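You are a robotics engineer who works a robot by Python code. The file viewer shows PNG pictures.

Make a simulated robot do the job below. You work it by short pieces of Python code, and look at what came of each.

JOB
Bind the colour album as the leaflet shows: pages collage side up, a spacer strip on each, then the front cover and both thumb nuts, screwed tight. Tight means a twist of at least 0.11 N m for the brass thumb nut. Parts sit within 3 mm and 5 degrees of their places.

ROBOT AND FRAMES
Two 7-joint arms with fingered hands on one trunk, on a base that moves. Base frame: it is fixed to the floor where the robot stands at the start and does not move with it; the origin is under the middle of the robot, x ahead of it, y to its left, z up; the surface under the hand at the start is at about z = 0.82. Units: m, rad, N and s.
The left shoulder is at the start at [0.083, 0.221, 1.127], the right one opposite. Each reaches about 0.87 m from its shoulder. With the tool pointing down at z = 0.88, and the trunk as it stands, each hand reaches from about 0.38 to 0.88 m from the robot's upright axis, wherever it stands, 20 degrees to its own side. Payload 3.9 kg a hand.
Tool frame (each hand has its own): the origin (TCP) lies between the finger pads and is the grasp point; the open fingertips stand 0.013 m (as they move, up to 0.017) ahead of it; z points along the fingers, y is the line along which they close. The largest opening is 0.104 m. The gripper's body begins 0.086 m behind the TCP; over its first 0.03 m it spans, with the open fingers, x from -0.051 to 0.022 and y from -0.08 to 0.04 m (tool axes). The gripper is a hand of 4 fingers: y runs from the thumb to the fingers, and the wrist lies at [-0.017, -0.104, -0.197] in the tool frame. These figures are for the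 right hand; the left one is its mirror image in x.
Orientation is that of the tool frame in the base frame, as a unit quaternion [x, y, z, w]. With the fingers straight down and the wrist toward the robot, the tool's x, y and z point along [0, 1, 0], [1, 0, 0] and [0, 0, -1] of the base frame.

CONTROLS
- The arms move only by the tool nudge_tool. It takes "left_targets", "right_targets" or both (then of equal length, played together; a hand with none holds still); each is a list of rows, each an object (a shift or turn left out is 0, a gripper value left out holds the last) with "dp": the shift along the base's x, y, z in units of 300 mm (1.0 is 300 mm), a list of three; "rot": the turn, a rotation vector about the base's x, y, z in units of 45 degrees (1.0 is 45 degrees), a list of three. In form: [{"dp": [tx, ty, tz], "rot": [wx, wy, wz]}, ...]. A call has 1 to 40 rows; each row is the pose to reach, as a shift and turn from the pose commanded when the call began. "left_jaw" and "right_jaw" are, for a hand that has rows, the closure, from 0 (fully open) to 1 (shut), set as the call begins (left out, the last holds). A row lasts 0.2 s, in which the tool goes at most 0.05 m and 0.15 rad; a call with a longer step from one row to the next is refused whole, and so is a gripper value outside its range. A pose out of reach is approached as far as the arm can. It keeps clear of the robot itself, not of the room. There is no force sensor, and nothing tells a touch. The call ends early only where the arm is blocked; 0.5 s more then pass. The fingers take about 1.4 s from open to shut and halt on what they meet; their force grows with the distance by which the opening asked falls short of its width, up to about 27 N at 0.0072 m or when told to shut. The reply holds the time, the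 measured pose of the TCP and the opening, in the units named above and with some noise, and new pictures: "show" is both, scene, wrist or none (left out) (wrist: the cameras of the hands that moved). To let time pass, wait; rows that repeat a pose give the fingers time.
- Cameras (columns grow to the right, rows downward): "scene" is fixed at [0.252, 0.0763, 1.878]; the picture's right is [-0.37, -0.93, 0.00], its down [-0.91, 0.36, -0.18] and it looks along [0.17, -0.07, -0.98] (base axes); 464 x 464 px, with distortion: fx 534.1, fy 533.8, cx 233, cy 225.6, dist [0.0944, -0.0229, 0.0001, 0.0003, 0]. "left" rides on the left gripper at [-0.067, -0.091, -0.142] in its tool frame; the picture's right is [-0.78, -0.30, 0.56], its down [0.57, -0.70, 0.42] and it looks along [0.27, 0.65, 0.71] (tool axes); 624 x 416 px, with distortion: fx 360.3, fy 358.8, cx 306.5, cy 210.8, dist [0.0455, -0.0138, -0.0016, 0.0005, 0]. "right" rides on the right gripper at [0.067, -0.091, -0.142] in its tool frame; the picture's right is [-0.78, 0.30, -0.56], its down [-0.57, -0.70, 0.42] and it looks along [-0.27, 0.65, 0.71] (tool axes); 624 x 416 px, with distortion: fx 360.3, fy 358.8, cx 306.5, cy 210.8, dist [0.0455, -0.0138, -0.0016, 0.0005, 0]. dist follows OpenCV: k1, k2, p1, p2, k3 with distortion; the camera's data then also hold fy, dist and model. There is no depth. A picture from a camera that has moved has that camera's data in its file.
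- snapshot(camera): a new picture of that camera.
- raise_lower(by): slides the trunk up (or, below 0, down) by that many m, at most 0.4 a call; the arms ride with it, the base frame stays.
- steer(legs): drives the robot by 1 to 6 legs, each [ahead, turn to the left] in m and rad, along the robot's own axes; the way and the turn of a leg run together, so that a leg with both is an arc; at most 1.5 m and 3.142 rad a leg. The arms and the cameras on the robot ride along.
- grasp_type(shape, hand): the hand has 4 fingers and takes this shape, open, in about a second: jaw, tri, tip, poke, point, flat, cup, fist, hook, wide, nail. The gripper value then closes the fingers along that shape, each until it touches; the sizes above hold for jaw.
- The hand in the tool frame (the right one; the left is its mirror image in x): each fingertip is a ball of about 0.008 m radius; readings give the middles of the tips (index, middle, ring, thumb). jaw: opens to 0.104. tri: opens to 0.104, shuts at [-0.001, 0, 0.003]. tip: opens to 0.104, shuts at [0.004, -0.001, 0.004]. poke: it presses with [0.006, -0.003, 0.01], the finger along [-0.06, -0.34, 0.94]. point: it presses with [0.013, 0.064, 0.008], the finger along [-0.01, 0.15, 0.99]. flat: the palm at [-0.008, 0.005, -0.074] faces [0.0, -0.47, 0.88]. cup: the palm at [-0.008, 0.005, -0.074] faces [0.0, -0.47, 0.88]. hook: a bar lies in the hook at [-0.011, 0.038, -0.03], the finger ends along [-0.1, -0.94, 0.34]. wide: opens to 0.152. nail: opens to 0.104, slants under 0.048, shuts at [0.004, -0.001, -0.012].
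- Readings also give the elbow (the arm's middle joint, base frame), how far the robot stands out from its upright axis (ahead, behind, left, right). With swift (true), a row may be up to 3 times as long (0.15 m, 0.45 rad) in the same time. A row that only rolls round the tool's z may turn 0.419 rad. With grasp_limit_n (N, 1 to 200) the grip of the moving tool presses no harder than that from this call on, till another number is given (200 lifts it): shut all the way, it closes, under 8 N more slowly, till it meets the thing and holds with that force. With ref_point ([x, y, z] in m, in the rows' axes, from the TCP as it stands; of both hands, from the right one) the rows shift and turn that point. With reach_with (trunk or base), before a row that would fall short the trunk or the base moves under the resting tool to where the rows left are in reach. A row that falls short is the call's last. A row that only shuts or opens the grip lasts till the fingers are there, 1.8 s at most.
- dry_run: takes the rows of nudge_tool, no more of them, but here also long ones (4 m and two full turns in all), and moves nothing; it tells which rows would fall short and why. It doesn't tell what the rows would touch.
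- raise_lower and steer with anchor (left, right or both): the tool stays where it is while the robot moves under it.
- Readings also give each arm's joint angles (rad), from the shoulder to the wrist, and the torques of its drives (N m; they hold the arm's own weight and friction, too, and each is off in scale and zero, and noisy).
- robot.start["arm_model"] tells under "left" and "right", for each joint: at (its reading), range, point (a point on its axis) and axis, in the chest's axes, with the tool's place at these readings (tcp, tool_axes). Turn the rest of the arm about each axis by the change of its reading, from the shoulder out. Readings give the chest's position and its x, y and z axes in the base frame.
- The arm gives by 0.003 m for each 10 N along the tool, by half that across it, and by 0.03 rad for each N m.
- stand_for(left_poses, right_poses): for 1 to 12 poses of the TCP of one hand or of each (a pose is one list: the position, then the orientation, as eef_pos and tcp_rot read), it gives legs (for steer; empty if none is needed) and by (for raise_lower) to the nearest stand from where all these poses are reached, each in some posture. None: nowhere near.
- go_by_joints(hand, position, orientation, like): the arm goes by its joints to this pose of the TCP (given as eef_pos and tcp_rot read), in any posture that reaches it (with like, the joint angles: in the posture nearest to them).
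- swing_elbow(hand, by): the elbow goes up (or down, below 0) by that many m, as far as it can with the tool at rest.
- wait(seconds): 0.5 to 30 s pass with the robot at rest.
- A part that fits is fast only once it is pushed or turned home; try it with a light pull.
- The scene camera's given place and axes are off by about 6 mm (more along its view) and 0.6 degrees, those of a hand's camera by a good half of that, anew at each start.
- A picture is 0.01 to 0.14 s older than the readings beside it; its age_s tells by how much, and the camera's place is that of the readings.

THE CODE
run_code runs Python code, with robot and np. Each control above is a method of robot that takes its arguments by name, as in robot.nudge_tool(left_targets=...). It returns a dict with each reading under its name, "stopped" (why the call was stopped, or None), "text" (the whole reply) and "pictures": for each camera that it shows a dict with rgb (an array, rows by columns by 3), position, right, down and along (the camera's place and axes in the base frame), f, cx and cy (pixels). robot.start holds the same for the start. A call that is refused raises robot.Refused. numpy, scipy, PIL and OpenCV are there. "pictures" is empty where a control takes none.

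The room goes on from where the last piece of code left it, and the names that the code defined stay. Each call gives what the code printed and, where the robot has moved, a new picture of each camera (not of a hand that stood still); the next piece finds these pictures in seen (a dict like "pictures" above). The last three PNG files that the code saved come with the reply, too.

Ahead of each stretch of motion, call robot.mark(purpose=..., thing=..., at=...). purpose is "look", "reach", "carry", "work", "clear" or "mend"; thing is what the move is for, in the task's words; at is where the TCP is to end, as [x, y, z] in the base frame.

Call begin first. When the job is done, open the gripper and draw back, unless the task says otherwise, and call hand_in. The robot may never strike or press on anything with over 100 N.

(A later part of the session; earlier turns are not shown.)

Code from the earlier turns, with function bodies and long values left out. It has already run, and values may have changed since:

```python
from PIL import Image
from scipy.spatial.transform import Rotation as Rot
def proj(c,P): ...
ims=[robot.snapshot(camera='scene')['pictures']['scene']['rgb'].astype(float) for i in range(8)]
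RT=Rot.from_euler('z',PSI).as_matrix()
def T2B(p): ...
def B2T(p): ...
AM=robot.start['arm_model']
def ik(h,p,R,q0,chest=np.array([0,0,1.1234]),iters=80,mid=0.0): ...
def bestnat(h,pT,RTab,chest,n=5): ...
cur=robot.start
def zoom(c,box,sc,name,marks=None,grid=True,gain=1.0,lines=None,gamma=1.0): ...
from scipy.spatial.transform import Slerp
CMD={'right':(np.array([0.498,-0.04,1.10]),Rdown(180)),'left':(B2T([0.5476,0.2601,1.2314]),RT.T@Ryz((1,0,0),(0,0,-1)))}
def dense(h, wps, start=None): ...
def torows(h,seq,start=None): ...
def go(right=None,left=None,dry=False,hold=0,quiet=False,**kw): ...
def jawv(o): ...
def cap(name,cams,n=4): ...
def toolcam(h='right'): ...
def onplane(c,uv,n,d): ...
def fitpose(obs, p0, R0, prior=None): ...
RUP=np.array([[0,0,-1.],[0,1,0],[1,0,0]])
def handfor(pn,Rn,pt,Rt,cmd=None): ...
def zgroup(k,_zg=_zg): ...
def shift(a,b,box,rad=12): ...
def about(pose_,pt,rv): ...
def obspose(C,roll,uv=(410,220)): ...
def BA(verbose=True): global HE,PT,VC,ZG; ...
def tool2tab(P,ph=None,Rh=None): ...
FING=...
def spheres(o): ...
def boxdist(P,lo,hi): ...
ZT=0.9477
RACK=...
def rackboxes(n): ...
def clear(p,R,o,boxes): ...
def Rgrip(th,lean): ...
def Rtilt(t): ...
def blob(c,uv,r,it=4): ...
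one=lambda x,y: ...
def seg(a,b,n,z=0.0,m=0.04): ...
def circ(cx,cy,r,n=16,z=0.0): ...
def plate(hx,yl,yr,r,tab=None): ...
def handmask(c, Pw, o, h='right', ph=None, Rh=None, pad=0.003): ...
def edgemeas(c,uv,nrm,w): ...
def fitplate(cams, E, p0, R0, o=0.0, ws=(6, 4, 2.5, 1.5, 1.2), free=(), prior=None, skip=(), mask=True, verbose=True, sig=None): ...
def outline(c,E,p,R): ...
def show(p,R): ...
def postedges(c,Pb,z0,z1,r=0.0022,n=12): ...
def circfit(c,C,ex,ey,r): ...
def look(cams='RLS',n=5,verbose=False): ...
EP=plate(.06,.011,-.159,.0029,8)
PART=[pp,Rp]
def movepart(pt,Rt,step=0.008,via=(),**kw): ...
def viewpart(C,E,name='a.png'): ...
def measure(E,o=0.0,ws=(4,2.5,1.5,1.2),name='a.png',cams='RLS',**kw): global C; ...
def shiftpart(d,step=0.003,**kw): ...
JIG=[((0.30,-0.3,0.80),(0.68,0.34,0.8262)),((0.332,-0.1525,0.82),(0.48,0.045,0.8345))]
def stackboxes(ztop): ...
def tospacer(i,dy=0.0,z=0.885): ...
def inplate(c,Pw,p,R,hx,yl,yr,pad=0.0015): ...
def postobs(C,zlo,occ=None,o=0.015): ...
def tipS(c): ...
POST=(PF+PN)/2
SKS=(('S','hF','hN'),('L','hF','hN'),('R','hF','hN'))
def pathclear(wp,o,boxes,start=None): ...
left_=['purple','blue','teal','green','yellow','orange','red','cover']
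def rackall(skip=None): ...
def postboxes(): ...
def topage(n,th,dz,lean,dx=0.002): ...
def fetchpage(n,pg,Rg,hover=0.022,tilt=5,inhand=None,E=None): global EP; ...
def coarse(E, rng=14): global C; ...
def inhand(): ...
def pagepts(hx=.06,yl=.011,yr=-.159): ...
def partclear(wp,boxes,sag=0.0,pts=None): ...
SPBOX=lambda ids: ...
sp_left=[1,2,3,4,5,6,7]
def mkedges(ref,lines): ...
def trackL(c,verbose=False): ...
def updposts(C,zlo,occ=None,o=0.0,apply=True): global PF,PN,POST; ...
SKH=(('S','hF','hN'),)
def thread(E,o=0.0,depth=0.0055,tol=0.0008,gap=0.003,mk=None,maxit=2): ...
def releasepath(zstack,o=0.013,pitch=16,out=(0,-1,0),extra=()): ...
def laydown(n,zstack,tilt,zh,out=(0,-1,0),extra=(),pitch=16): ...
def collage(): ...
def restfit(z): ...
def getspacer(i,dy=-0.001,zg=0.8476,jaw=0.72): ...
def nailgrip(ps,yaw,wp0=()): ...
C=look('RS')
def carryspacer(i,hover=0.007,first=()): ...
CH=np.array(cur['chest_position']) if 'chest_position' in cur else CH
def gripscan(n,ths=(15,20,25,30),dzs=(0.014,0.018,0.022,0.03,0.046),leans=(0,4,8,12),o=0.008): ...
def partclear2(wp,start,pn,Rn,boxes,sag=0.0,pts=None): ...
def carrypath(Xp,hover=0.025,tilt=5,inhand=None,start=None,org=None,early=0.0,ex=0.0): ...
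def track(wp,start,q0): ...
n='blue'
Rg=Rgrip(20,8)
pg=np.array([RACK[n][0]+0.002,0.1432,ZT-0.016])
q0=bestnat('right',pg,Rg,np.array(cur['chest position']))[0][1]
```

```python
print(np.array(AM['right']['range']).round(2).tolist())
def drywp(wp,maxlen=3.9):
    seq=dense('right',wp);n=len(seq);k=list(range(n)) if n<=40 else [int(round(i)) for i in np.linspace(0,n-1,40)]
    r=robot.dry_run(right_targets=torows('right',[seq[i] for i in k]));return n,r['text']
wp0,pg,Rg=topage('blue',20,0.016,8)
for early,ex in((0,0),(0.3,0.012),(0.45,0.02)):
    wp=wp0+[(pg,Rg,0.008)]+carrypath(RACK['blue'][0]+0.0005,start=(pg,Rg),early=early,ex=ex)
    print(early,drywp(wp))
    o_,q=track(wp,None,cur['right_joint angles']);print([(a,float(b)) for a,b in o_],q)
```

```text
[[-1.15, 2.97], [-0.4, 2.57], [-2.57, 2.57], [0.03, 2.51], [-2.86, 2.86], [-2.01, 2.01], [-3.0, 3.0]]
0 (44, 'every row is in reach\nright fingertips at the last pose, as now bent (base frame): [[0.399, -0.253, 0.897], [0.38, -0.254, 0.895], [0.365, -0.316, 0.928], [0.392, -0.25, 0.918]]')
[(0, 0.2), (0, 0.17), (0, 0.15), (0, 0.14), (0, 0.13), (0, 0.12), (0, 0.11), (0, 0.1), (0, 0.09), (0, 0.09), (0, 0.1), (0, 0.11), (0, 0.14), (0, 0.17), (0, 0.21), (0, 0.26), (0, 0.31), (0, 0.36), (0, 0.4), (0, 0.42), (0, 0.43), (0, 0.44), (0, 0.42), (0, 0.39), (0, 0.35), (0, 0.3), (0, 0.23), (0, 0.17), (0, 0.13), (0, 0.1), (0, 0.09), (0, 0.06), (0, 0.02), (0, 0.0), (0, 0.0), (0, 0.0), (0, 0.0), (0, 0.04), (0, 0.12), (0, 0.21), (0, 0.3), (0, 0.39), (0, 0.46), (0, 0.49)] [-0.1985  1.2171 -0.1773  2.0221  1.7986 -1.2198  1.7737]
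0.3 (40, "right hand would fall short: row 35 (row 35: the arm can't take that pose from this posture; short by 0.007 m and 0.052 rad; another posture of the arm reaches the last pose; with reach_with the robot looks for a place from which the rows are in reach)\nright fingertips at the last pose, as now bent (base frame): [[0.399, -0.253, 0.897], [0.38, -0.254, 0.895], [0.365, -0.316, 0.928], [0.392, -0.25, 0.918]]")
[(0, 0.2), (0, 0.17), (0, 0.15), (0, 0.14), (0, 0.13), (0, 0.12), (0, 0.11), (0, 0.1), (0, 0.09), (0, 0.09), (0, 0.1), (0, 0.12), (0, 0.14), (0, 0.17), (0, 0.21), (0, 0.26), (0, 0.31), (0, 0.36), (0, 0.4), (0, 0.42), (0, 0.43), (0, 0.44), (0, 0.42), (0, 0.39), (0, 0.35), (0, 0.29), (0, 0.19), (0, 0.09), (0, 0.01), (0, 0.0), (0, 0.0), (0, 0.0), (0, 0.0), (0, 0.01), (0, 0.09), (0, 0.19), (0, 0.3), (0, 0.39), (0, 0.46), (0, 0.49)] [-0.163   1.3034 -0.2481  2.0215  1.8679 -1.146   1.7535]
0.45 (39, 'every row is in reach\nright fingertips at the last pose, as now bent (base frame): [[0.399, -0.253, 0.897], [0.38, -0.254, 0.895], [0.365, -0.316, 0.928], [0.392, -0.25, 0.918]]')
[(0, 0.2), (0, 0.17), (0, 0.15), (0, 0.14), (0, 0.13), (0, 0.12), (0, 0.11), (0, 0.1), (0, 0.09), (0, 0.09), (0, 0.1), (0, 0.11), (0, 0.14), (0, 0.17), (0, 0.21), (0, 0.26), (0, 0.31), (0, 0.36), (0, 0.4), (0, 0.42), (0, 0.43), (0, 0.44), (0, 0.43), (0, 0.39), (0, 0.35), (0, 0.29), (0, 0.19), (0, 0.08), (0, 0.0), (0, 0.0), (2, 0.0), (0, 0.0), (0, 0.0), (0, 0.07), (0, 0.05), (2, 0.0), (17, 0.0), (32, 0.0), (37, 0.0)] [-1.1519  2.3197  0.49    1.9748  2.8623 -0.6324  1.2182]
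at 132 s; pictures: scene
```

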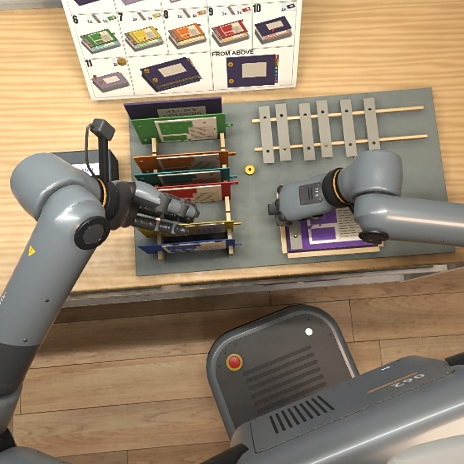

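```python
def bluepath(start,hover=0.025,tilt=5,yaw=14,X=0.405,s=0.35,z=0.975,Y=-0.02):
    p,R=start;pf,Rf=handfor(np.array([RACK['blue'][0]+.0005,0.2925,ZT-0.06]),RUP,POST+[0,0,hover],Rtilt(tilt),cmd=(p,R))
    sl=Slerp([0,1],Rot.from_matrix([R,Rf]));S=lambda s:sl(s).as_matrix();Rz=lambda a:Rot.from_euler('z',np.radians(a)).as_matrix()
    return [(p+[0,0,0.03],R,0.012,1.5),(p+[0,0,0.058],R,0.016),((X,Y,z),Rz(yaw)@S(s),0.04),((pf[0],pf[1],0.932),Rz(yaw*.2)@S(0.85),0.035),(pf,Rf,0.025)]
for kw in(dict(),dict(yaw=18,X=0.415),dict(yaw=10,X=0.395,s=.3)):
    w2=bluepath((pg,Rg),**kw);wp=wp0+[(pg,Rg,0.008)]+w2
    print(kw,drywp(wp)[1][:100])
    print('  ',partclear2(w2,(pg,Rg),np.array([RACK[n][0],0.2925,ZT-.06]),RUP,postboxes(),sag=0.05))
    print('  ',partclear2(w2,(pg,Rg),np.array([RACK[n][0],0.2925,ZT-.06]),RUP,rackboxes('yellow'),sag=0.0))
    o_,q=track(wp,None,cur['right_joint angles']);print('  ',[float(b) for a,b in o_][20:],q)
    print('  ',pathclear(w2,0.002,rackall('blue')+postboxes(),start=(pg,Rg)))
```

```text
{} every row is in reach
right fingertips at the last pose, as now bent (base frame): [[0.399, -0.253, 
   [110. 110. 110. 110. 106.  79.  41.  13.  20.  27.  31.  31.  30.  28.  24.  21.  18.  16.  15.]
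   [28. 28. 28. 28. 28. 27. 26. 26. 29. 28. 27. 35. 44. 58. 75. 88. 90. 89. 89.]
   [0.43, 0.44, 0.43, 0.4, 0.36, 0.31, 0.21, 0.11, 0.04, 0.02, 0.03, 0.04, 0.05, 0.1, 0.18, 0.26, 0.35, 0.41, 0.47, 0.49] [-0.137   1.3485 -0.2924  2.0212  1.9064 -1.1075  1.7403]
   (np.float64(3.6), 'm', 0, 19)
{'yaw': 18, 'X': 0.415} every row is in reach
right fingertips at the last pose, as now bent (base frame): [[0.399, -0.253, 
   [110. 110. 110. 110. 104.  76.  37.   7.  14.  23.  28.  30.  30.  28.  25.  22.  18.  16.  15.]
   [28. 28. 28. 28. 27. 25. 23. 25. 28. 29. 29. 38. 46. 59. 75. 88. 91. 90. 89.]
   [0.43, 0.44, 0.43, 0.39, 0.35, 0.29, 0.19, 0.09, 0.05, 0.04, 0.06, 0.06, 0.08, 0.14, 0.21, 0.28, 0.36, 0.42, 0.47, 0.49] [-0.1212  1.3716 -0.3175  2.021   1.9268 -1.0879  1.7327]
   (np.float64(3.6), 'm', 0, 19)
{'yaw': 10, 'X': 0.395, 's': 0.3} every row is in reach
right fingertips at the last pose, as now bent (base frame): [[0.399, -0.253, 
   [110. 110. 110. 110. 104.  75.  37.  15.  22.  27.  28.  28.  27.  25.  22.  20.  18.  16.  15.]
   [28. 28. 28. 28. 28. 27. 28. 28. 29. 25. 26. 33. 44. 58. 74. 87. 90. 89. 89.]
   [0.43, 0.44, 0.43, 0.39, 0.36, 0.3, 0.2, 0.1, 0.04, 0.02, 0.02, 0.02, 0.04, 0.07, 0.15, 0.24, 0.34, 0.41, 0.47, 0.49] [-0.139   1.3453 -0.289   2.0212  1.9036 -1.1103  1.7413]
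   (np.float64(3.6), 'm', 0, 19)
at 132 s; pictures: scene
```

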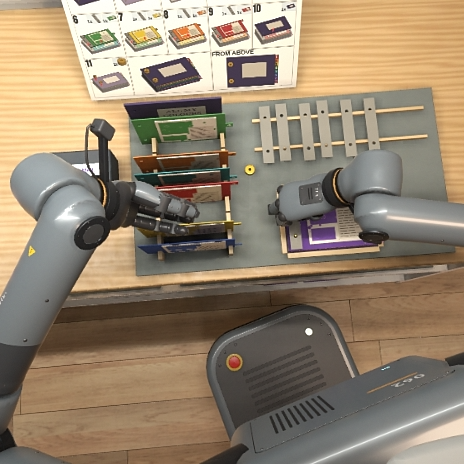

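```python
def dropspacer(ztop,zrise=0.905):
    p,R=CMD['right'];zt=ztop+0.0065+0.0095
    go(right=[(np.r_[p[:2]+np.clip(POST[:2]-PART[0][:2],-.0005,.0005),zt],R,0.005)])
    print('  ',cur['right_fingertips'],cur['right_joint torques'])
    robot.mark(purpose='clear',thing='spacer strip',at=list(T2B((p[0],p[1],zrise))))
    go(right=[(CMD['right'][0],None,0.02)],right_jaw=0.76,quiet=True)
dropspacer(0.8385)
wp0,pg,Rg=topage('blue',20,0.016,8)
print(pathclear(wp0,0.024,JIG+postboxes()+rackall()+stackboxes(0.842)))
go(right=[(wp0[0][0]-[0,0,0.022],wp0[0][1],0.015)],quiet=True)
robot.mark(purpose='reach',thing='blue page',at=list(T2B(pg)))
go(right=wp0,right_jaw=0.92,grasp_limit_n=200)
C=look('RLS')
def rackline(c,n): 
    X=RACK[n][0];return proj(c,T2B(np.array([(X,0.306,0.86),(X,0.306,ZT),(X,0.136,ZT),(X,0.136,0.86)])))
ims=[zoom(C['R'],(150,60,510,340),2.5,None,lines=[rackline(C['R'],m) for m in('blue','yellow')]),zoom(C['L'],(300,120,480,280),4.4,None)]
def side(ims,name):
    W=sum(i.width for i in ims);im=Image.new('RGB',(W,max(i.height for i in ims)));x=0
    for i in ims: im.paste(i,(x,0));x+=i.width
    im.save(name)
side(ims,'a.png')
print(np.round(tool2tab(cur['right_fingertips']),4))
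```

```text
right 6 rows t 133.7 at [0.4026 0.0213 0.8558] err mm [-0.8  0.2  1.3] mrad [-2.  2.  4.] open 0.0006 q [ 0.19  1.02 -0.84  2.25  0.94 -0.87 -0.27] elbow [ 0.26 -0.39  1.11]
   [[0.0072, 0.0111, 0.0024], [-0.0109, 0.0048, 0.0033], [-0.0296, -0.0073, -0.0546], [0.0008, -0.0029, 0.0021]] [7.24, 6.59, 4.79, 3.0, -0.76, 0.74, -0.01]
(np.float64(7.7), 't', 0, 21)
Traceback (most recent call last):
  File "code84", line 11, in <module>
    go(right=[(wp0[0][0]-[0,0,0.022],wp0[0][1],0.015)],quiet=True)
               ~~~~~~~~~^~~~~~~~~~~~
TypeError: unsupported operand type(s) for -: 'tuple' and 'list'
at 135 s; pictures: scene, right
```

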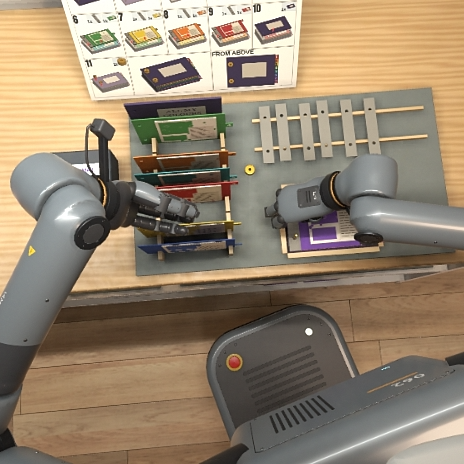

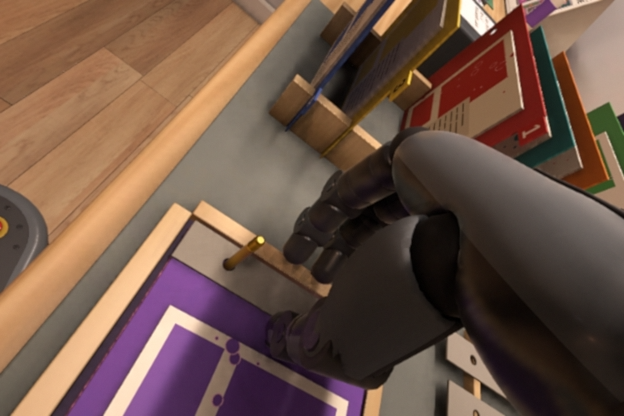

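```python
wp0,pg,Rg=topage('blue',20,0.016,8)
robot.mark(purpose='reach',thing='blue page',at=list(T2B(pg)))
go(right=wp0,right_jaw=0.92,grasp_limit_n=200)
C=look('RLS')
def rackline(c,n): 
    X=RACK[n][0];return proj(c,T2B(np.array([(X,0.306,0.86),(X,0.306,ZT),(X,0.136,ZT),(X,0.136,0.86)])))
def side(ims,name):
    W=sum(i.width for i in ims);im=Image.new('RGB',(W,max(i.height for i in ims)));x=0
    for i in ims: im.paste(i,(x,0));x+=i.width
    im.save(name)
side([zoom(C['R'],(150,60,510,340),2.5,None,lines=[rackline(C['R'],m) for m in('blue','yellow')]),zoom(C['L'],(300,120,480,280),4.4,None)],'a.png')
print(np.round(tool2tab(cur['right_fingertips']),4))
```

```text
right 21 rows t 139.3 at [0.3598 0.1205 0.9398] err mm [ 1.2  1.5 -0.7] mrad [-4. -2. -2.] open 0.0084 q [-0.84  0.02 -0.7   2.26  0.21 -0.26  0.7 ] elbow [-0.07 -0.22  1.06]
[[0.3728 0.1259 0.9465]
 [0.3728 0.1196 0.9285]
 [0.3448 0.0605 0.9303]
 [0.3476 0.125  0.9385]]
at 139 s; pictures: scene, right, a.png
```

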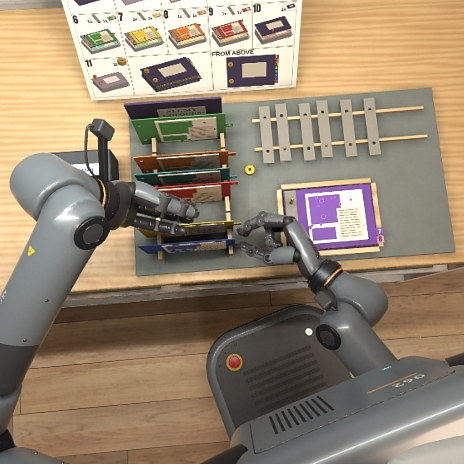

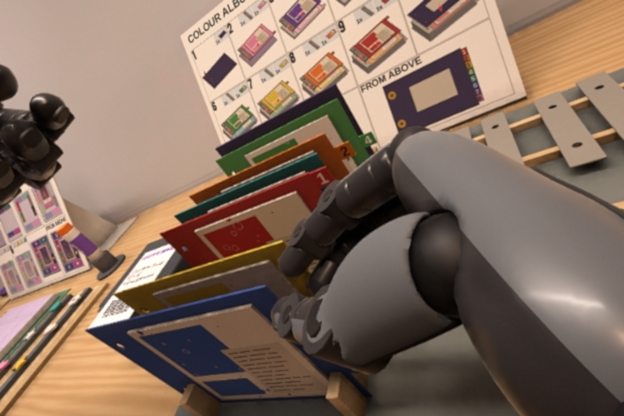

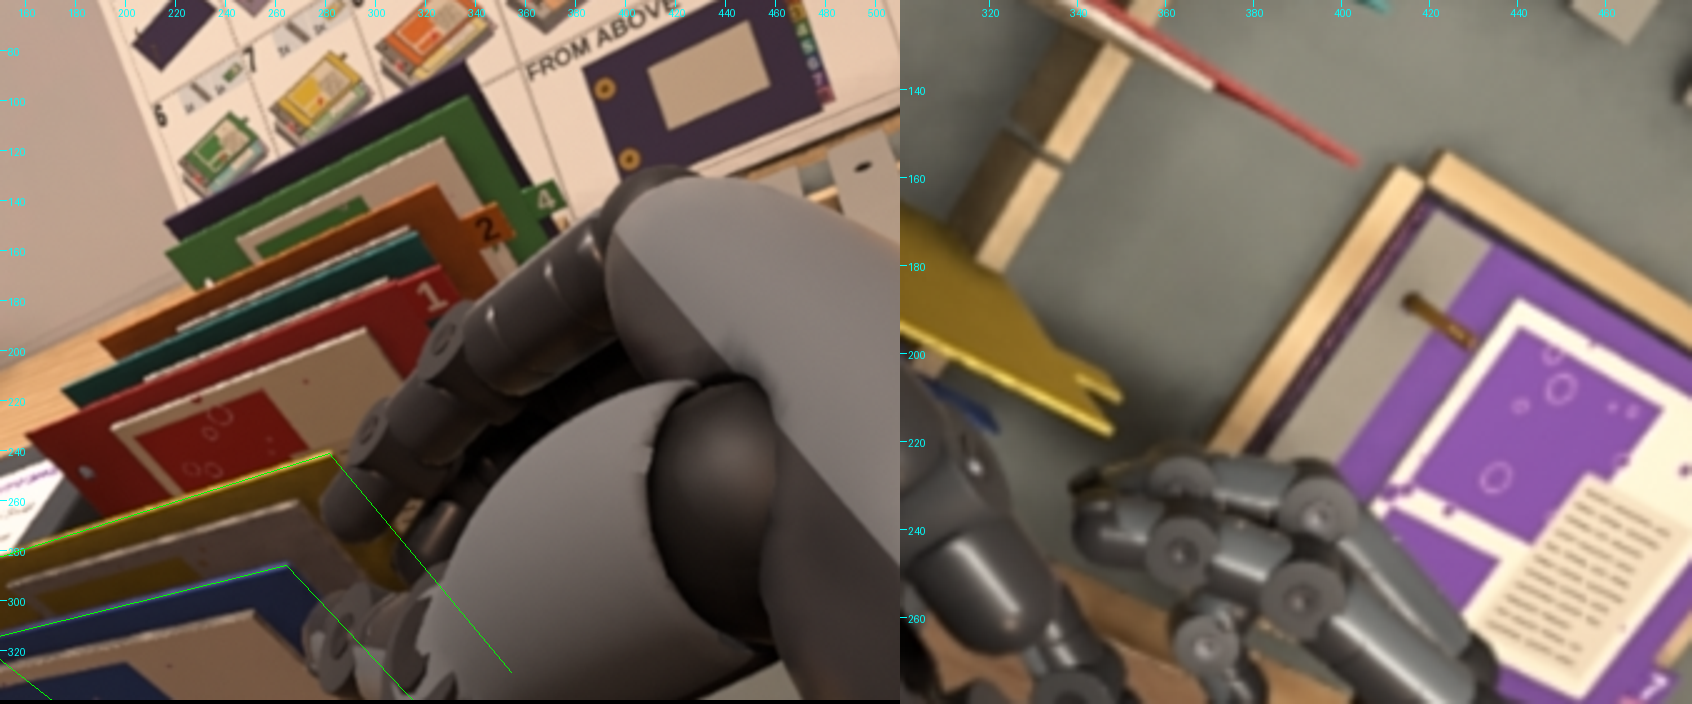

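```python
for kw in(dict(z=0.982),dict(yaw=18,X=0.415,z=0.985),dict(yaw=10,X=0.395,s=.3,z=0.98)):
    w2=bluepath((pg,Rg),**kw);wp=[(pg,Rg,0.008)]+w2
    print(kw,drywp(wp)[1][:300])
    o_,q=track(wp,None,cur['right_joint angles']);print('  ',[(a,float(b)) for a,b in o_],q)
print(cur['chest position'],cur['stands out'])
```

```text
{'z': 0.982} every row is in reach
right fingertips at the last pose, as now bent (base frame): [[0.399, -0.253, 0.896], [0.38, -0.254, 0.896], [0.365, -0.307, 0.928], [0.392, -0.249, 0.921]]
   [(0, 0.3), (0, 0.35), (0, 0.39), (0, 0.42), (0, 0.41), (0, 0.39), (0, 0.36), (0, 0.32), (0, 0.22), (0, 0.11), (0, 0.04), (0, 0.01), (0, 0.02), (0, 0.03), (0, 0.05), (0, 0.1), (0, 0.18), (0, 0.27), (0, 0.35), (0, 0.42), (0, 0.48), (0, 0.5)] [-0.1301  1.3413 -0.2972  2.0122  1.9026 -1.1121  1.7378]
{'yaw': 18, 'X': 0.415, 'z': 0.985} every row is in reach
right fingertips at the last pose, as now bent (base frame): [[0.399, -0.253, 0.896], [0.38, -0.254, 0.896], [0.365, -0.307, 0.928], [0.392, -0.249, 0.921]]
   [(0, 0.3), (0, 0.35), (0, 0.39), (0, 0.42), (0, 0.41), (0, 0.39), (0, 0.36), (0, 0.31), (0, 0.2), (0, 0.1), (0, 0.04), (0, 0.03), (0, 0.04), (0, 0.05), (0, 0.07), (0, 0.13), (0, 0.21), (0, 0.28), (0, 0.36), (0, 0.42), (0, 0.48), (0, 0.5)] [-0.1223  1.353  -0.3099  2.0121  1.913  -1.102   1.734 ]
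{'yaw': 10, 'X': 0.395, 's': 0.3, 'z': 0.98} every row is in reach
right fingertips at the last pose, as now bent (base frame): [[0.399, -0.253, 0.896], [0.38, -0.254, 0.896], [0.365, -0.307, 0.928], [0.392, -0.249, 0.921]]
   [(0, 0.3), (0, 0.35), (0, 0.39), (0, 0.42), (0, 0.41), (0, 0.39), (0, 0.36), (0, 0.31), (0, 0.22), (0, 0.11), (0, 0.04), (0, 0.01), (0, 0.01), (0, 0.02), (0, 0.04), (0, 0.07), (0, 0.15), (0, 0.25), (0, 0.34), (0, 0.41), (0, 0.48), (0, 0.5)] [-0.1315  1.3392 -0.295   2.0122  1.9008 -1.1139  1.7384]
[-0.0008, 0.0004, 1.2722] [0.548, 0.235, 0.525, 0.29]
at 139 s; pictures: scene
```

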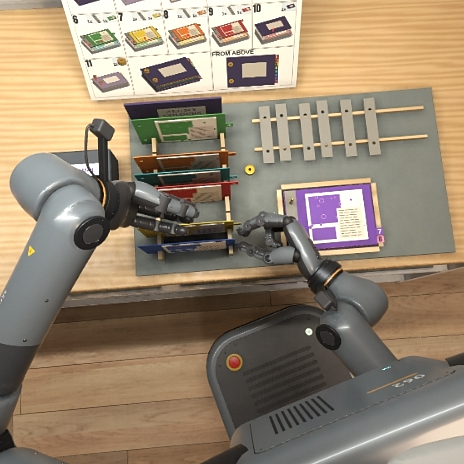

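```python
def fetchpage(n,pg,Rg,hover=0.025,tilt=5,pathf=None,E=None,**kw):
    global EP
    wp=(pathf or (lambda s,**k:carrypath(RACK[n][0]+0.0005,start=s,**k)))((pg,Rg),hover=hover,tilt=tilt,**kw)
    t=drywp([(pg,Rg,0.008)]+wp)[1]
    if 'every row is in reach' not in t: print(t);raise RuntimeError('reach')
    go(right=[(pg,Rg,0.008)])
    go(right=[(CMD['right'][0],None,0.02)],right_jaw=1.0,quiet=True)
    print(cur['right_fingertips'])
    robot.mark(purpose='carry',thing=n+' page' if n!='cover' else 'front cover',at=list(T2B((0.448,-0.13,0.875))))
    go(right=wp);left_.remove(n)
    print(cur['right_fingertips'])
    PART[0],PART[1]=POST+[0,0,hover],Rtilt(tilt)
    EP=E or plate(.06,.011,-.159,.0029,RACK[n][1])
fetchpage('blue',pg,Rg,pathf=bluepath,z=0.985,yaw=16,X=0.41)
coarse(EP);measure(EP,ws=(6,4,2.5,1.5,1.2),skip=SKH)
print(inhand())
side([zoom(C['L'],(330,100,560,330),3,None,lines=outline(C['L'],EP,*PART)),zoom(C['S'],(260,150,410,280),5,None,lines=outline(C['S'],EP,*PART))],'b.png')
```

```text
right 5 rows t 140.7 at [0.3612 0.1424 0.9319] err mm [-1.  -0.8  0.2] mrad [-5. -4. -2.] open 0.0084 q [-0.81 -0.04 -0.72  2.18  0.12 -0.24  0.75] elbow [-0.07 -0.2   1.06]
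[[0.0063, 0.0059, 0.0024], [-0.0104, 0.0059, 0.003], [-0.0301, -0.0076, -0.0579], [-0.0016, -0.0049, 0.0024]]
right 19 rows t 146.4 at [ 0.4485 -0.1285  0.9085] err mm [-0.5 -0.5 -0.2] mrad [ 3. -0.  4.] open 0.0 q [ 0.16  1.56 -0.69  2.01  2.14 -0.92  1.62] elbow [ 0.26 -0.45  1.26]
[[0.0063, 0.0059, 0.0024], [-0.0104, 0.0059, 0.003], [-0.0302, -0.0055, -0.0637], [-0.0016, -0.0049, 0.0024]]
coarse [(np.float64(341.6), np.float64(-2.2), np.float64(1.2), np.float64(1.0)), (np.float64(340.0), np.float64(-2.2), np.float64(0.0), np.float64(0.0))]
  trackL edges 211 of 224 med 0.04 post px change [ 0.04 -0.16]
   R L:30 -0.01/0.15 F:30 0.07/0.57 N:30 -0.00/0.17 R:6 -0.78/0.37 hF:16 -0.13/0.34 hN:16 0.17/0.35 [-0.9 -0.2 -0.3  0.1 -1.3  0.6]
   L L:30 -0.04/0.21 F:30 -0.26/0.36 N:30 0.09/0.10 R:19 -0.13/0.12 hF:16 -0.11/0.18 hN:16 -0.12/0.72 
   S L:30 -0.06/0.12 F:30 0.16/0.26 N:30 -0.01/0.12 R:17 0.45/0.07 
pose [0.4036 0.0208 0.8921] deg [-7.04  1.32  0.79] far-post mm [-1.55  0.42 19.  ] near-post mm [-1.41 -0.5  20.86]
(array([ 0.0097, -0.018 ,  0.1555]), array([[ 0.943 ,  0.3311,  0.0346],
       [ 0.0692, -0.0933, -0.9932],
       [-0.3256,  0.939 , -0.1109]]))
at 146 s; pictures: scene, right, a.png, b.png
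```

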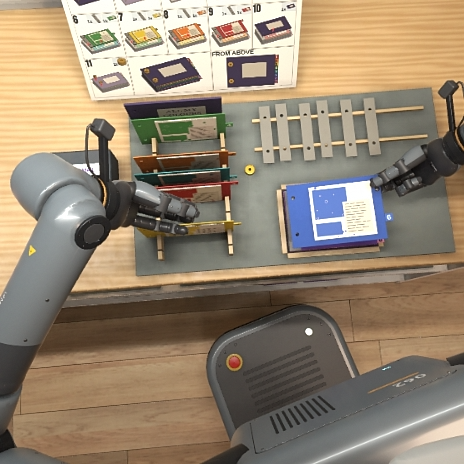

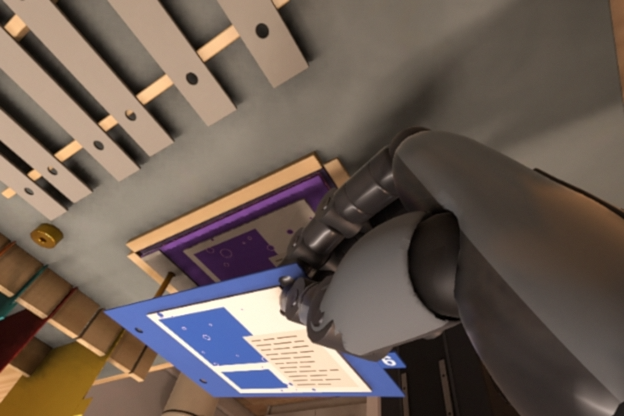

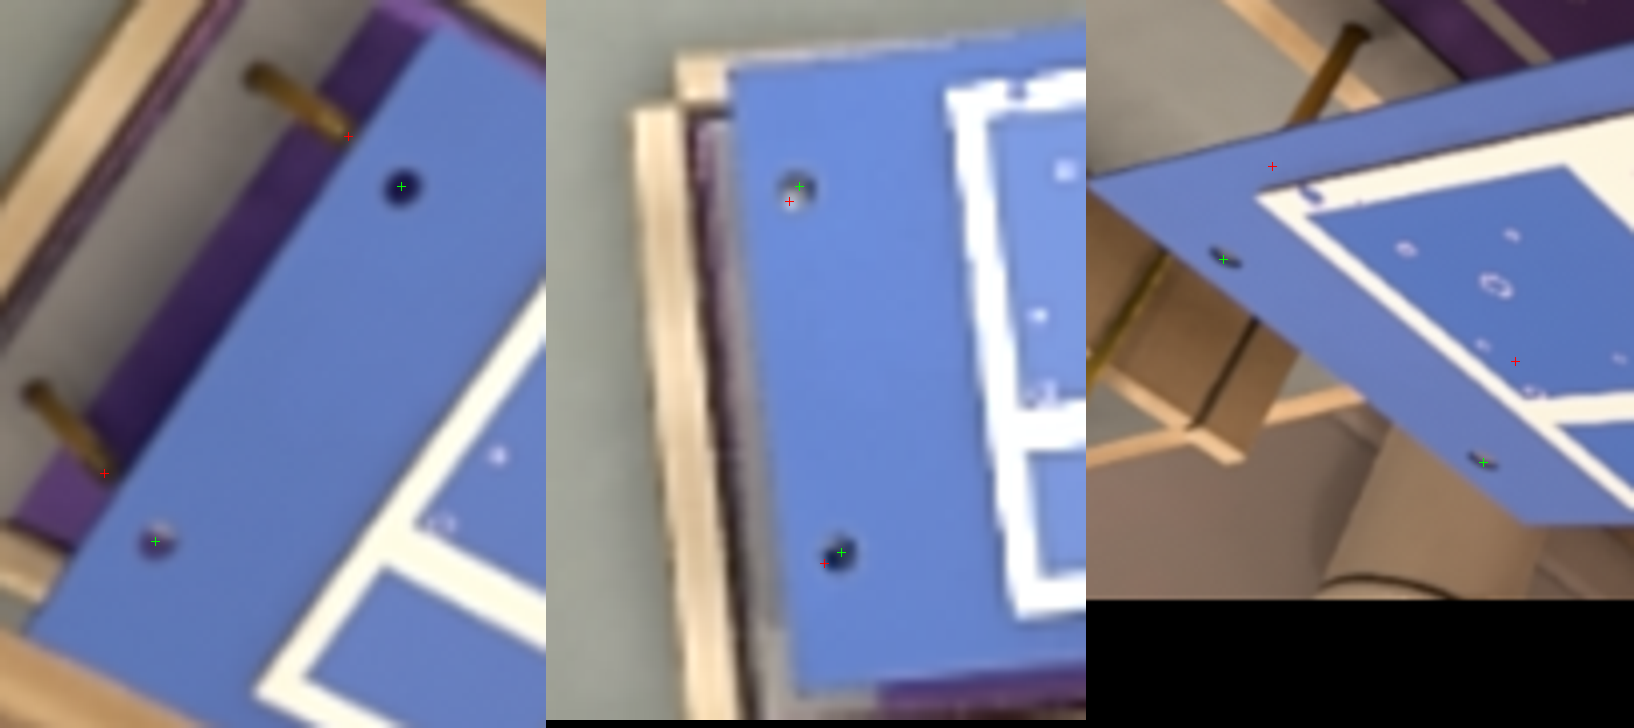

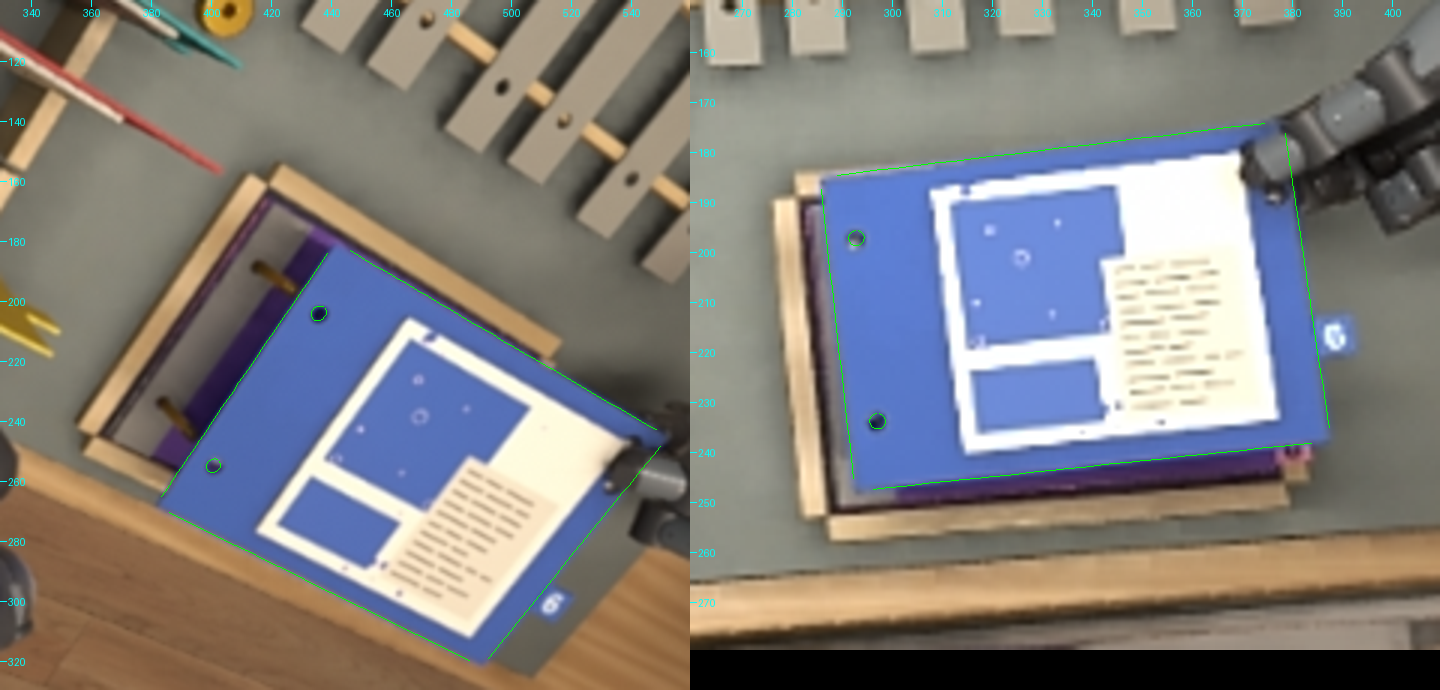

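```python
movepart(POST+[0,0,.004],Rtilt(6))
measure(EP,skip=SKH,name=None)
thread(EP)
side([zoom(C['L'],(330,100,560,330),3,None,lines=outline(C['L'],EP,*PART))],'b.png')
```

```text
right 4 rows t 147.5 at [ 0.4486 -0.1297  0.8923] err mm [ 0.3 -0.9  1.2] mrad [-3. -1.  2.] open 0.0 q [ 0.14  1.53 -0.7   1.99  2.11 -0.87  1.6 ] elbow [ 0.26 -0.45  1.25]
  trackL edges 208 of 224 med 0.04 post px change [ 0.08 -0.12]
   R L:30 0.04/0.10 F:29 -0.04/0.58 N:30 0.06/0.15 R:5 -0.42/0.07 hF:16 0.09/0.49 hN:16 0.18/0.28 [-0.8  0.2 -0.2 -0.8 -1.   0.7]
   L L:30 0.00/0.14 F:28 -0.02/0.11 N:30 -0.01/0.37 R:18 -0.12/0.09 hF:16 0.22/0.04 hN:16 0.34/0.12 
   S L:14 -0.31/0.43 F:27 0.28/0.18 N:30 0.11/0.15 R:16 0.42/0.08 
pose [0.4058 0.0211 0.8752] deg [-6.35 -0.08 -0.17] far-post mm [0.67 0.14 2.98] near-post mm [0.79 0.3  3.08]
right 5 rows t 148.9 at [ 0.4467 -0.1293  0.8819] err mm [-1.1 -0.4 -0.6] mrad [-3. -1.  2.] open 0.0 q [ 0.14  1.51 -0.72  1.97  2.09 -0.87  1.59] elbow [ 0.26 -0.46  1.24]
  expect z -5.5 [6.13, 15.15, 5.79, 0.58, 0.03, 0.26, -0.11]
  trackL edges 206 of 224 med 0.05 post px change [-0.05  0.15]
   R L:24 -0.47/1.05 F:30 0.09/0.31 N:22 0.17/0.22 R:6 0.06/0.20 [ 0.2  0.7 -0.6 -2.7  0.8 -0.7]
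   L L:29 0.38/0.48 F:30 -0.37/0.28 N:30 -0.21/0.19 R:19 -0.14/0.59 
   S L:24 -0.32/0.59 F:30 0.37/0.15 N:30 0.13/0.12 R:18 0.10/0.26 
pose [0.4049 0.0221 0.8738] deg [-3.65 -1.06 -0.39] far-post mm [-0.18  1.03  2.23] near-post mm [-0.05  1.42  1.12]
at 149 s; pictures: scene, right, a.png, b.png
```

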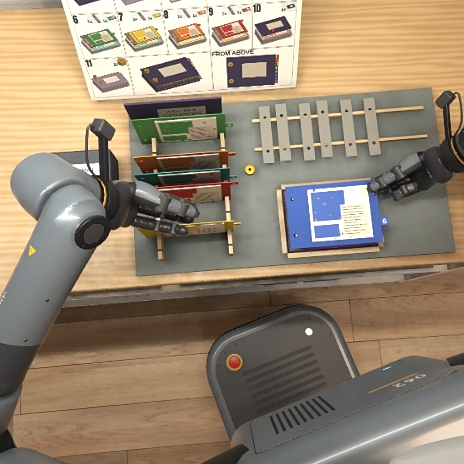

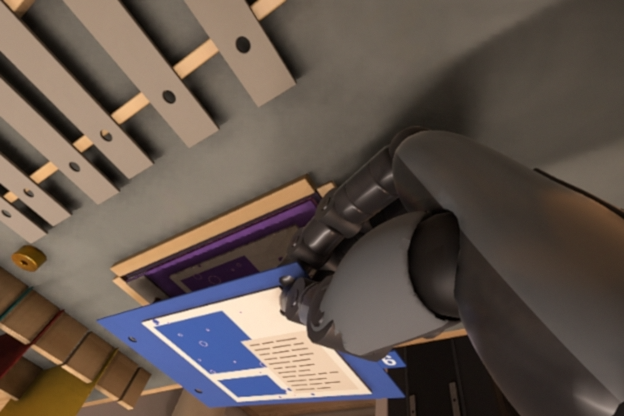

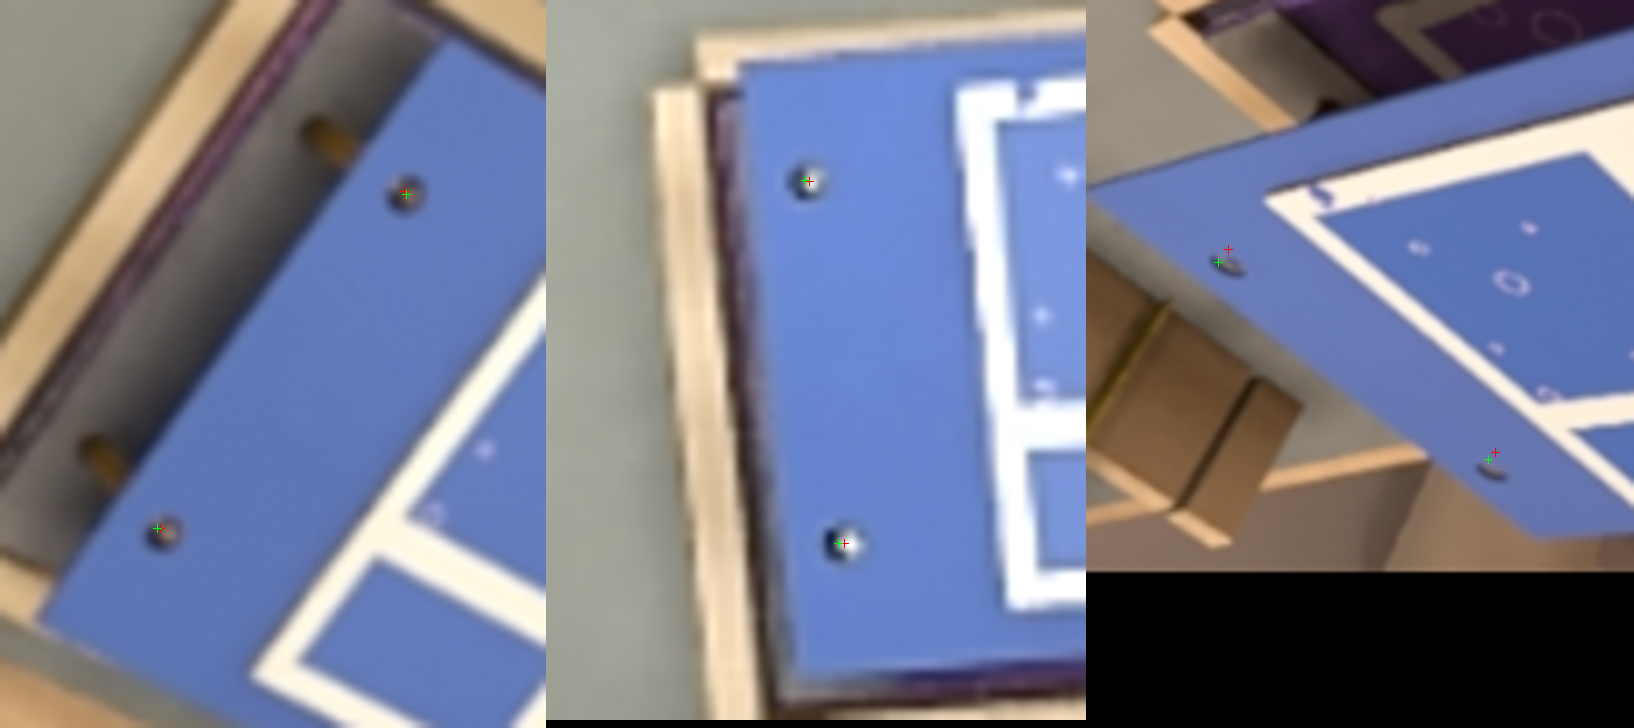

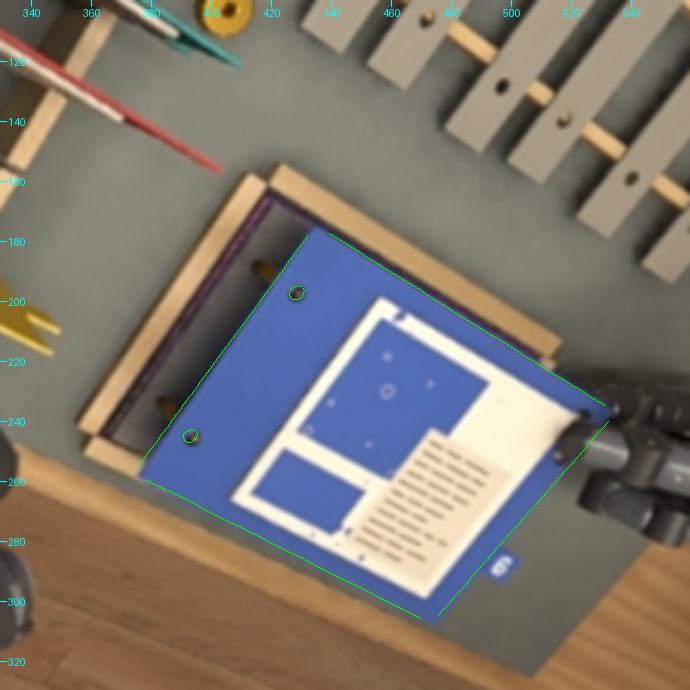

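```python
measure(EP,skip=SKS,name=None)
d=POST-PART[0];print(d)
shiftpart([np.clip(d[0],-.0005,.0005),-0.0013,0])
measure(EP,skip=SKS,ws=(6,4,2.5,1.5,1.2,1.2))
```

```text
trackL edges 208 of 224 med 0.05 post px change [-0.04  0.14]
   R L:30 -0.02/0.12 F:30 0.00/0.54 N:30 0.01/0.09 R:7 -0.23/0.08 [-0.5  0.1  0.2 -0.5 -0.2  0.1]
   L L:30 0.02/0.17 F:30 -0.31/0.26 N:30 0.02/0.17 R:19 -0.05/0.13 
   S L:20 -0.36/0.49 F:30 0.22/0.15 N:30 -0.00/0.13 R:17 0.26/0.47 
pose [0.405  0.0216 0.8739] deg [-3.5   0.45 -0.41] far-post mm [-0.06  0.51  1.42] near-post mm [0.06 0.98 2.16]
[ 0.     -0.0007 -0.0018]
right 2 rows t 149.6 at [ 0.4476 -0.1315  0.8827] err mm [-0.2 -1.3  0.2] mrad [-3. -1.  2.] open 0.0 q [ 0.13  1.51 -0.72  1.97  2.09 -0.87  1.58] elbow [ 0.25 -0.45  1.24]
  trackL edges 208 of 224 med 0.05 post px change [ 0.11 -0.14]
   R L:27 -0.00/0.12 F:30 -0.05/0.41 N:30 -0.01/0.16 R:7 -0.04/0.27 [ 0.   0.5  0.  -1.   0.4  0.1]
   L L:30 0.01/0.11 F:30 -0.32/0.26 N:30 -0.01/0.38 R:18 -0.12/0.10 
   S L:22 -0.29/0.46 F:30 0.27/0.17 N:29 -0.12/0.15 R:17 0.28/0.28 
pose [0.4047 0.02   0.8652] deg [-6.76  0.44 -0.14] far-post mm [-0.38 -0.94 -7.29] near-post mm [-0.26 -0.77 -6.56]
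at 150 s; pictures: scene, a.png
```

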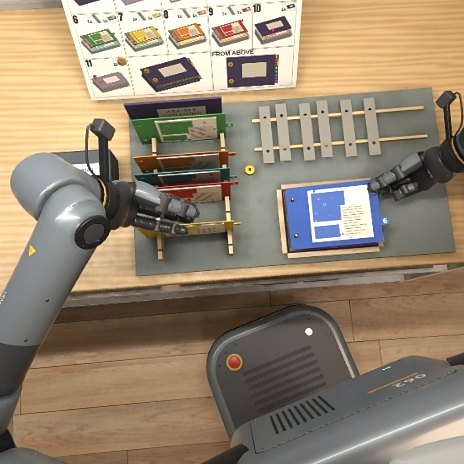

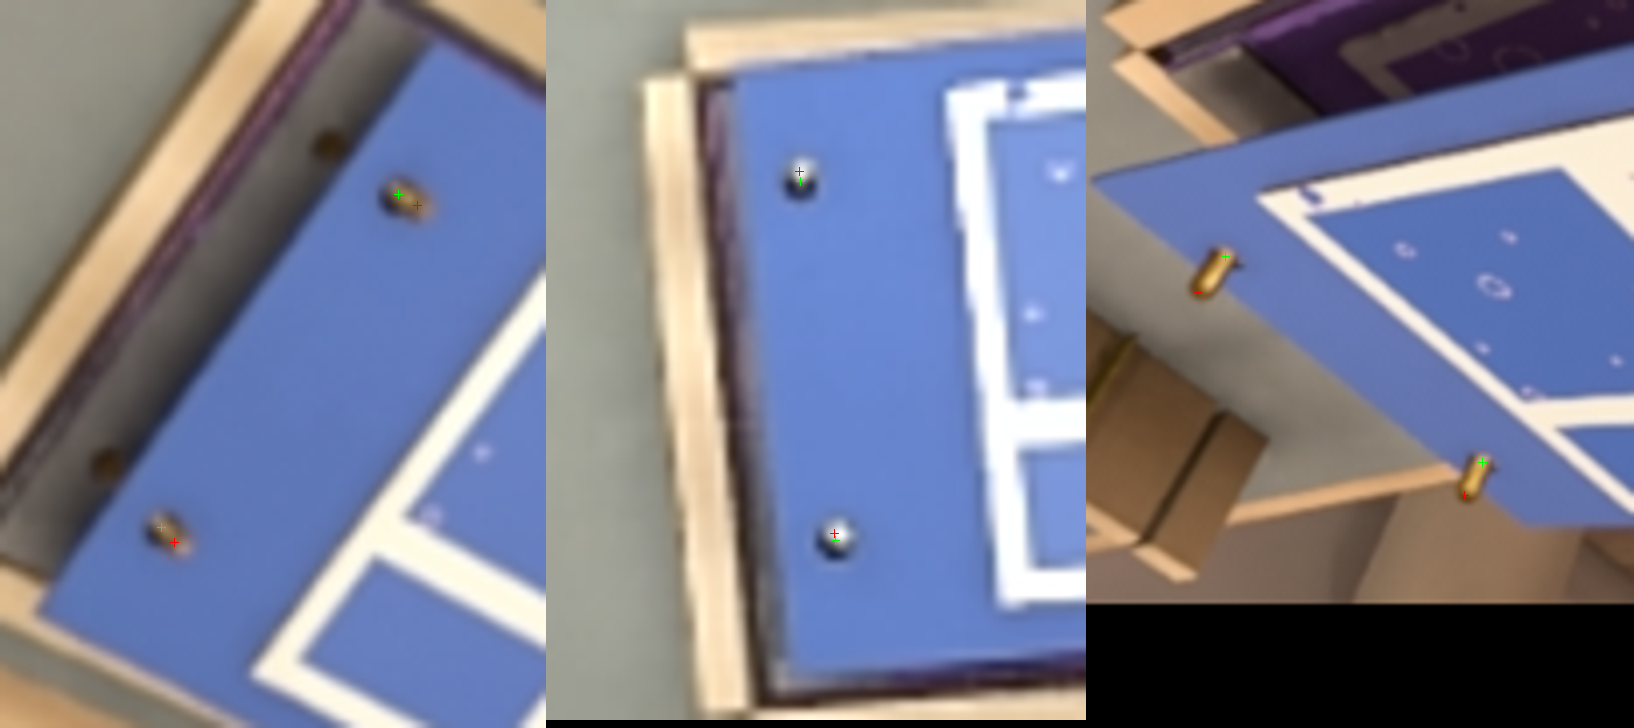

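```python
def mintilt(zstack,zh,extra=(),need=0.004):
    for t in np.arange(3,14,.5):
        ph,Rh=handfor(PART[0],PART[1],np.r_[POST[:2],zh],Rtilt(t))
        if clear(ph,Rh,0.013,JIG+stackboxes(zstack)+SPBOX(sp_left)+list(extra))[0]>need: return t
    return 14
ZS=0.8405;t=mintilt(ZS,ZS+0.005);print(t)
laydown('blue page',ZS,t,ZS+0.005)
restfit(ZS+0.0036)
updposts(C,ZS+0.006)
```

```text
11.5
  clearance (np.float64(0.005063611139125557), np.str_('m'))
right 5 rows t 151.0 at [ 0.4471 -0.1287  0.8735] err mm [-1.3 -0.9 -2. ] mrad [ 6.  3. -6.] open 0.0 q [ 0.18  1.5  -0.76  2.01  1.97 -0.86  1.71] elbow [ 0.26 -0.45  1.24]
  lay-down z 0.8755 -> 0.8675 clear mid (np.float64(0.0057533895638854065), np.str_('m')) end (np.float64(0.010578823866460765), np.str_('i'))
11 rows: every row is in reach
right fingertips at the last pose, as now bent (base frame): [[0.385, -0.294, 0.874], [0.367, -0.296, 0.875], [0.351, -0.347, 0.921], [0.378, -0.29, 0.886]]
right 11 rows t 155.2 at [ 0.447  -0.1709  0.8827] err mm [-1.4 -0.1  1.2] mrad [ 1. -2. -2.] open 0.0132 q [ 0.2   1.68 -0.82  2.18  1.67 -0.82  1.99] elbow [ 0.25 -0.46  1.29]
  trackL edges 209 of 224 med 0.04 post px change [-0.    0.25]
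   R L:8 0.04/0.08 F:30 0.02/0.05 N:9 0.09/0.04 R:10 0.04/0.08 [ 0.3 -0.  -0.5 -0.8  0.1 -0.1]
   L L:30 0.20/0.35 F:30 -0.44/0.19 N:30 -1.27/0.11 R:24 0.01/0.41 
   S L:30 -0.67/0.24 F:30 0.30/0.12 N:23 0.06/0.13 R:24 -0.48/0.34 
pose [0.4052 0.0205 0.8411] deg [ 0.07 -0.23  0.22] far-post mm [  0.09  -0.22 -31.03] near-post mm [  0.21  -0.54 -31.11]
resting page: centre off [  0.7   0.1 842.1] deg [-0.1 -0.1  0.4]
  posts [('L', 'F', [1.0, -0.06], -0.1, 16), ('L', 'N', [0.95, -0.31], 0.3, 11)] -> shift [ 0.14 -0.16 -0.25]
at 155 s; pictures: scene, right, a.png
```

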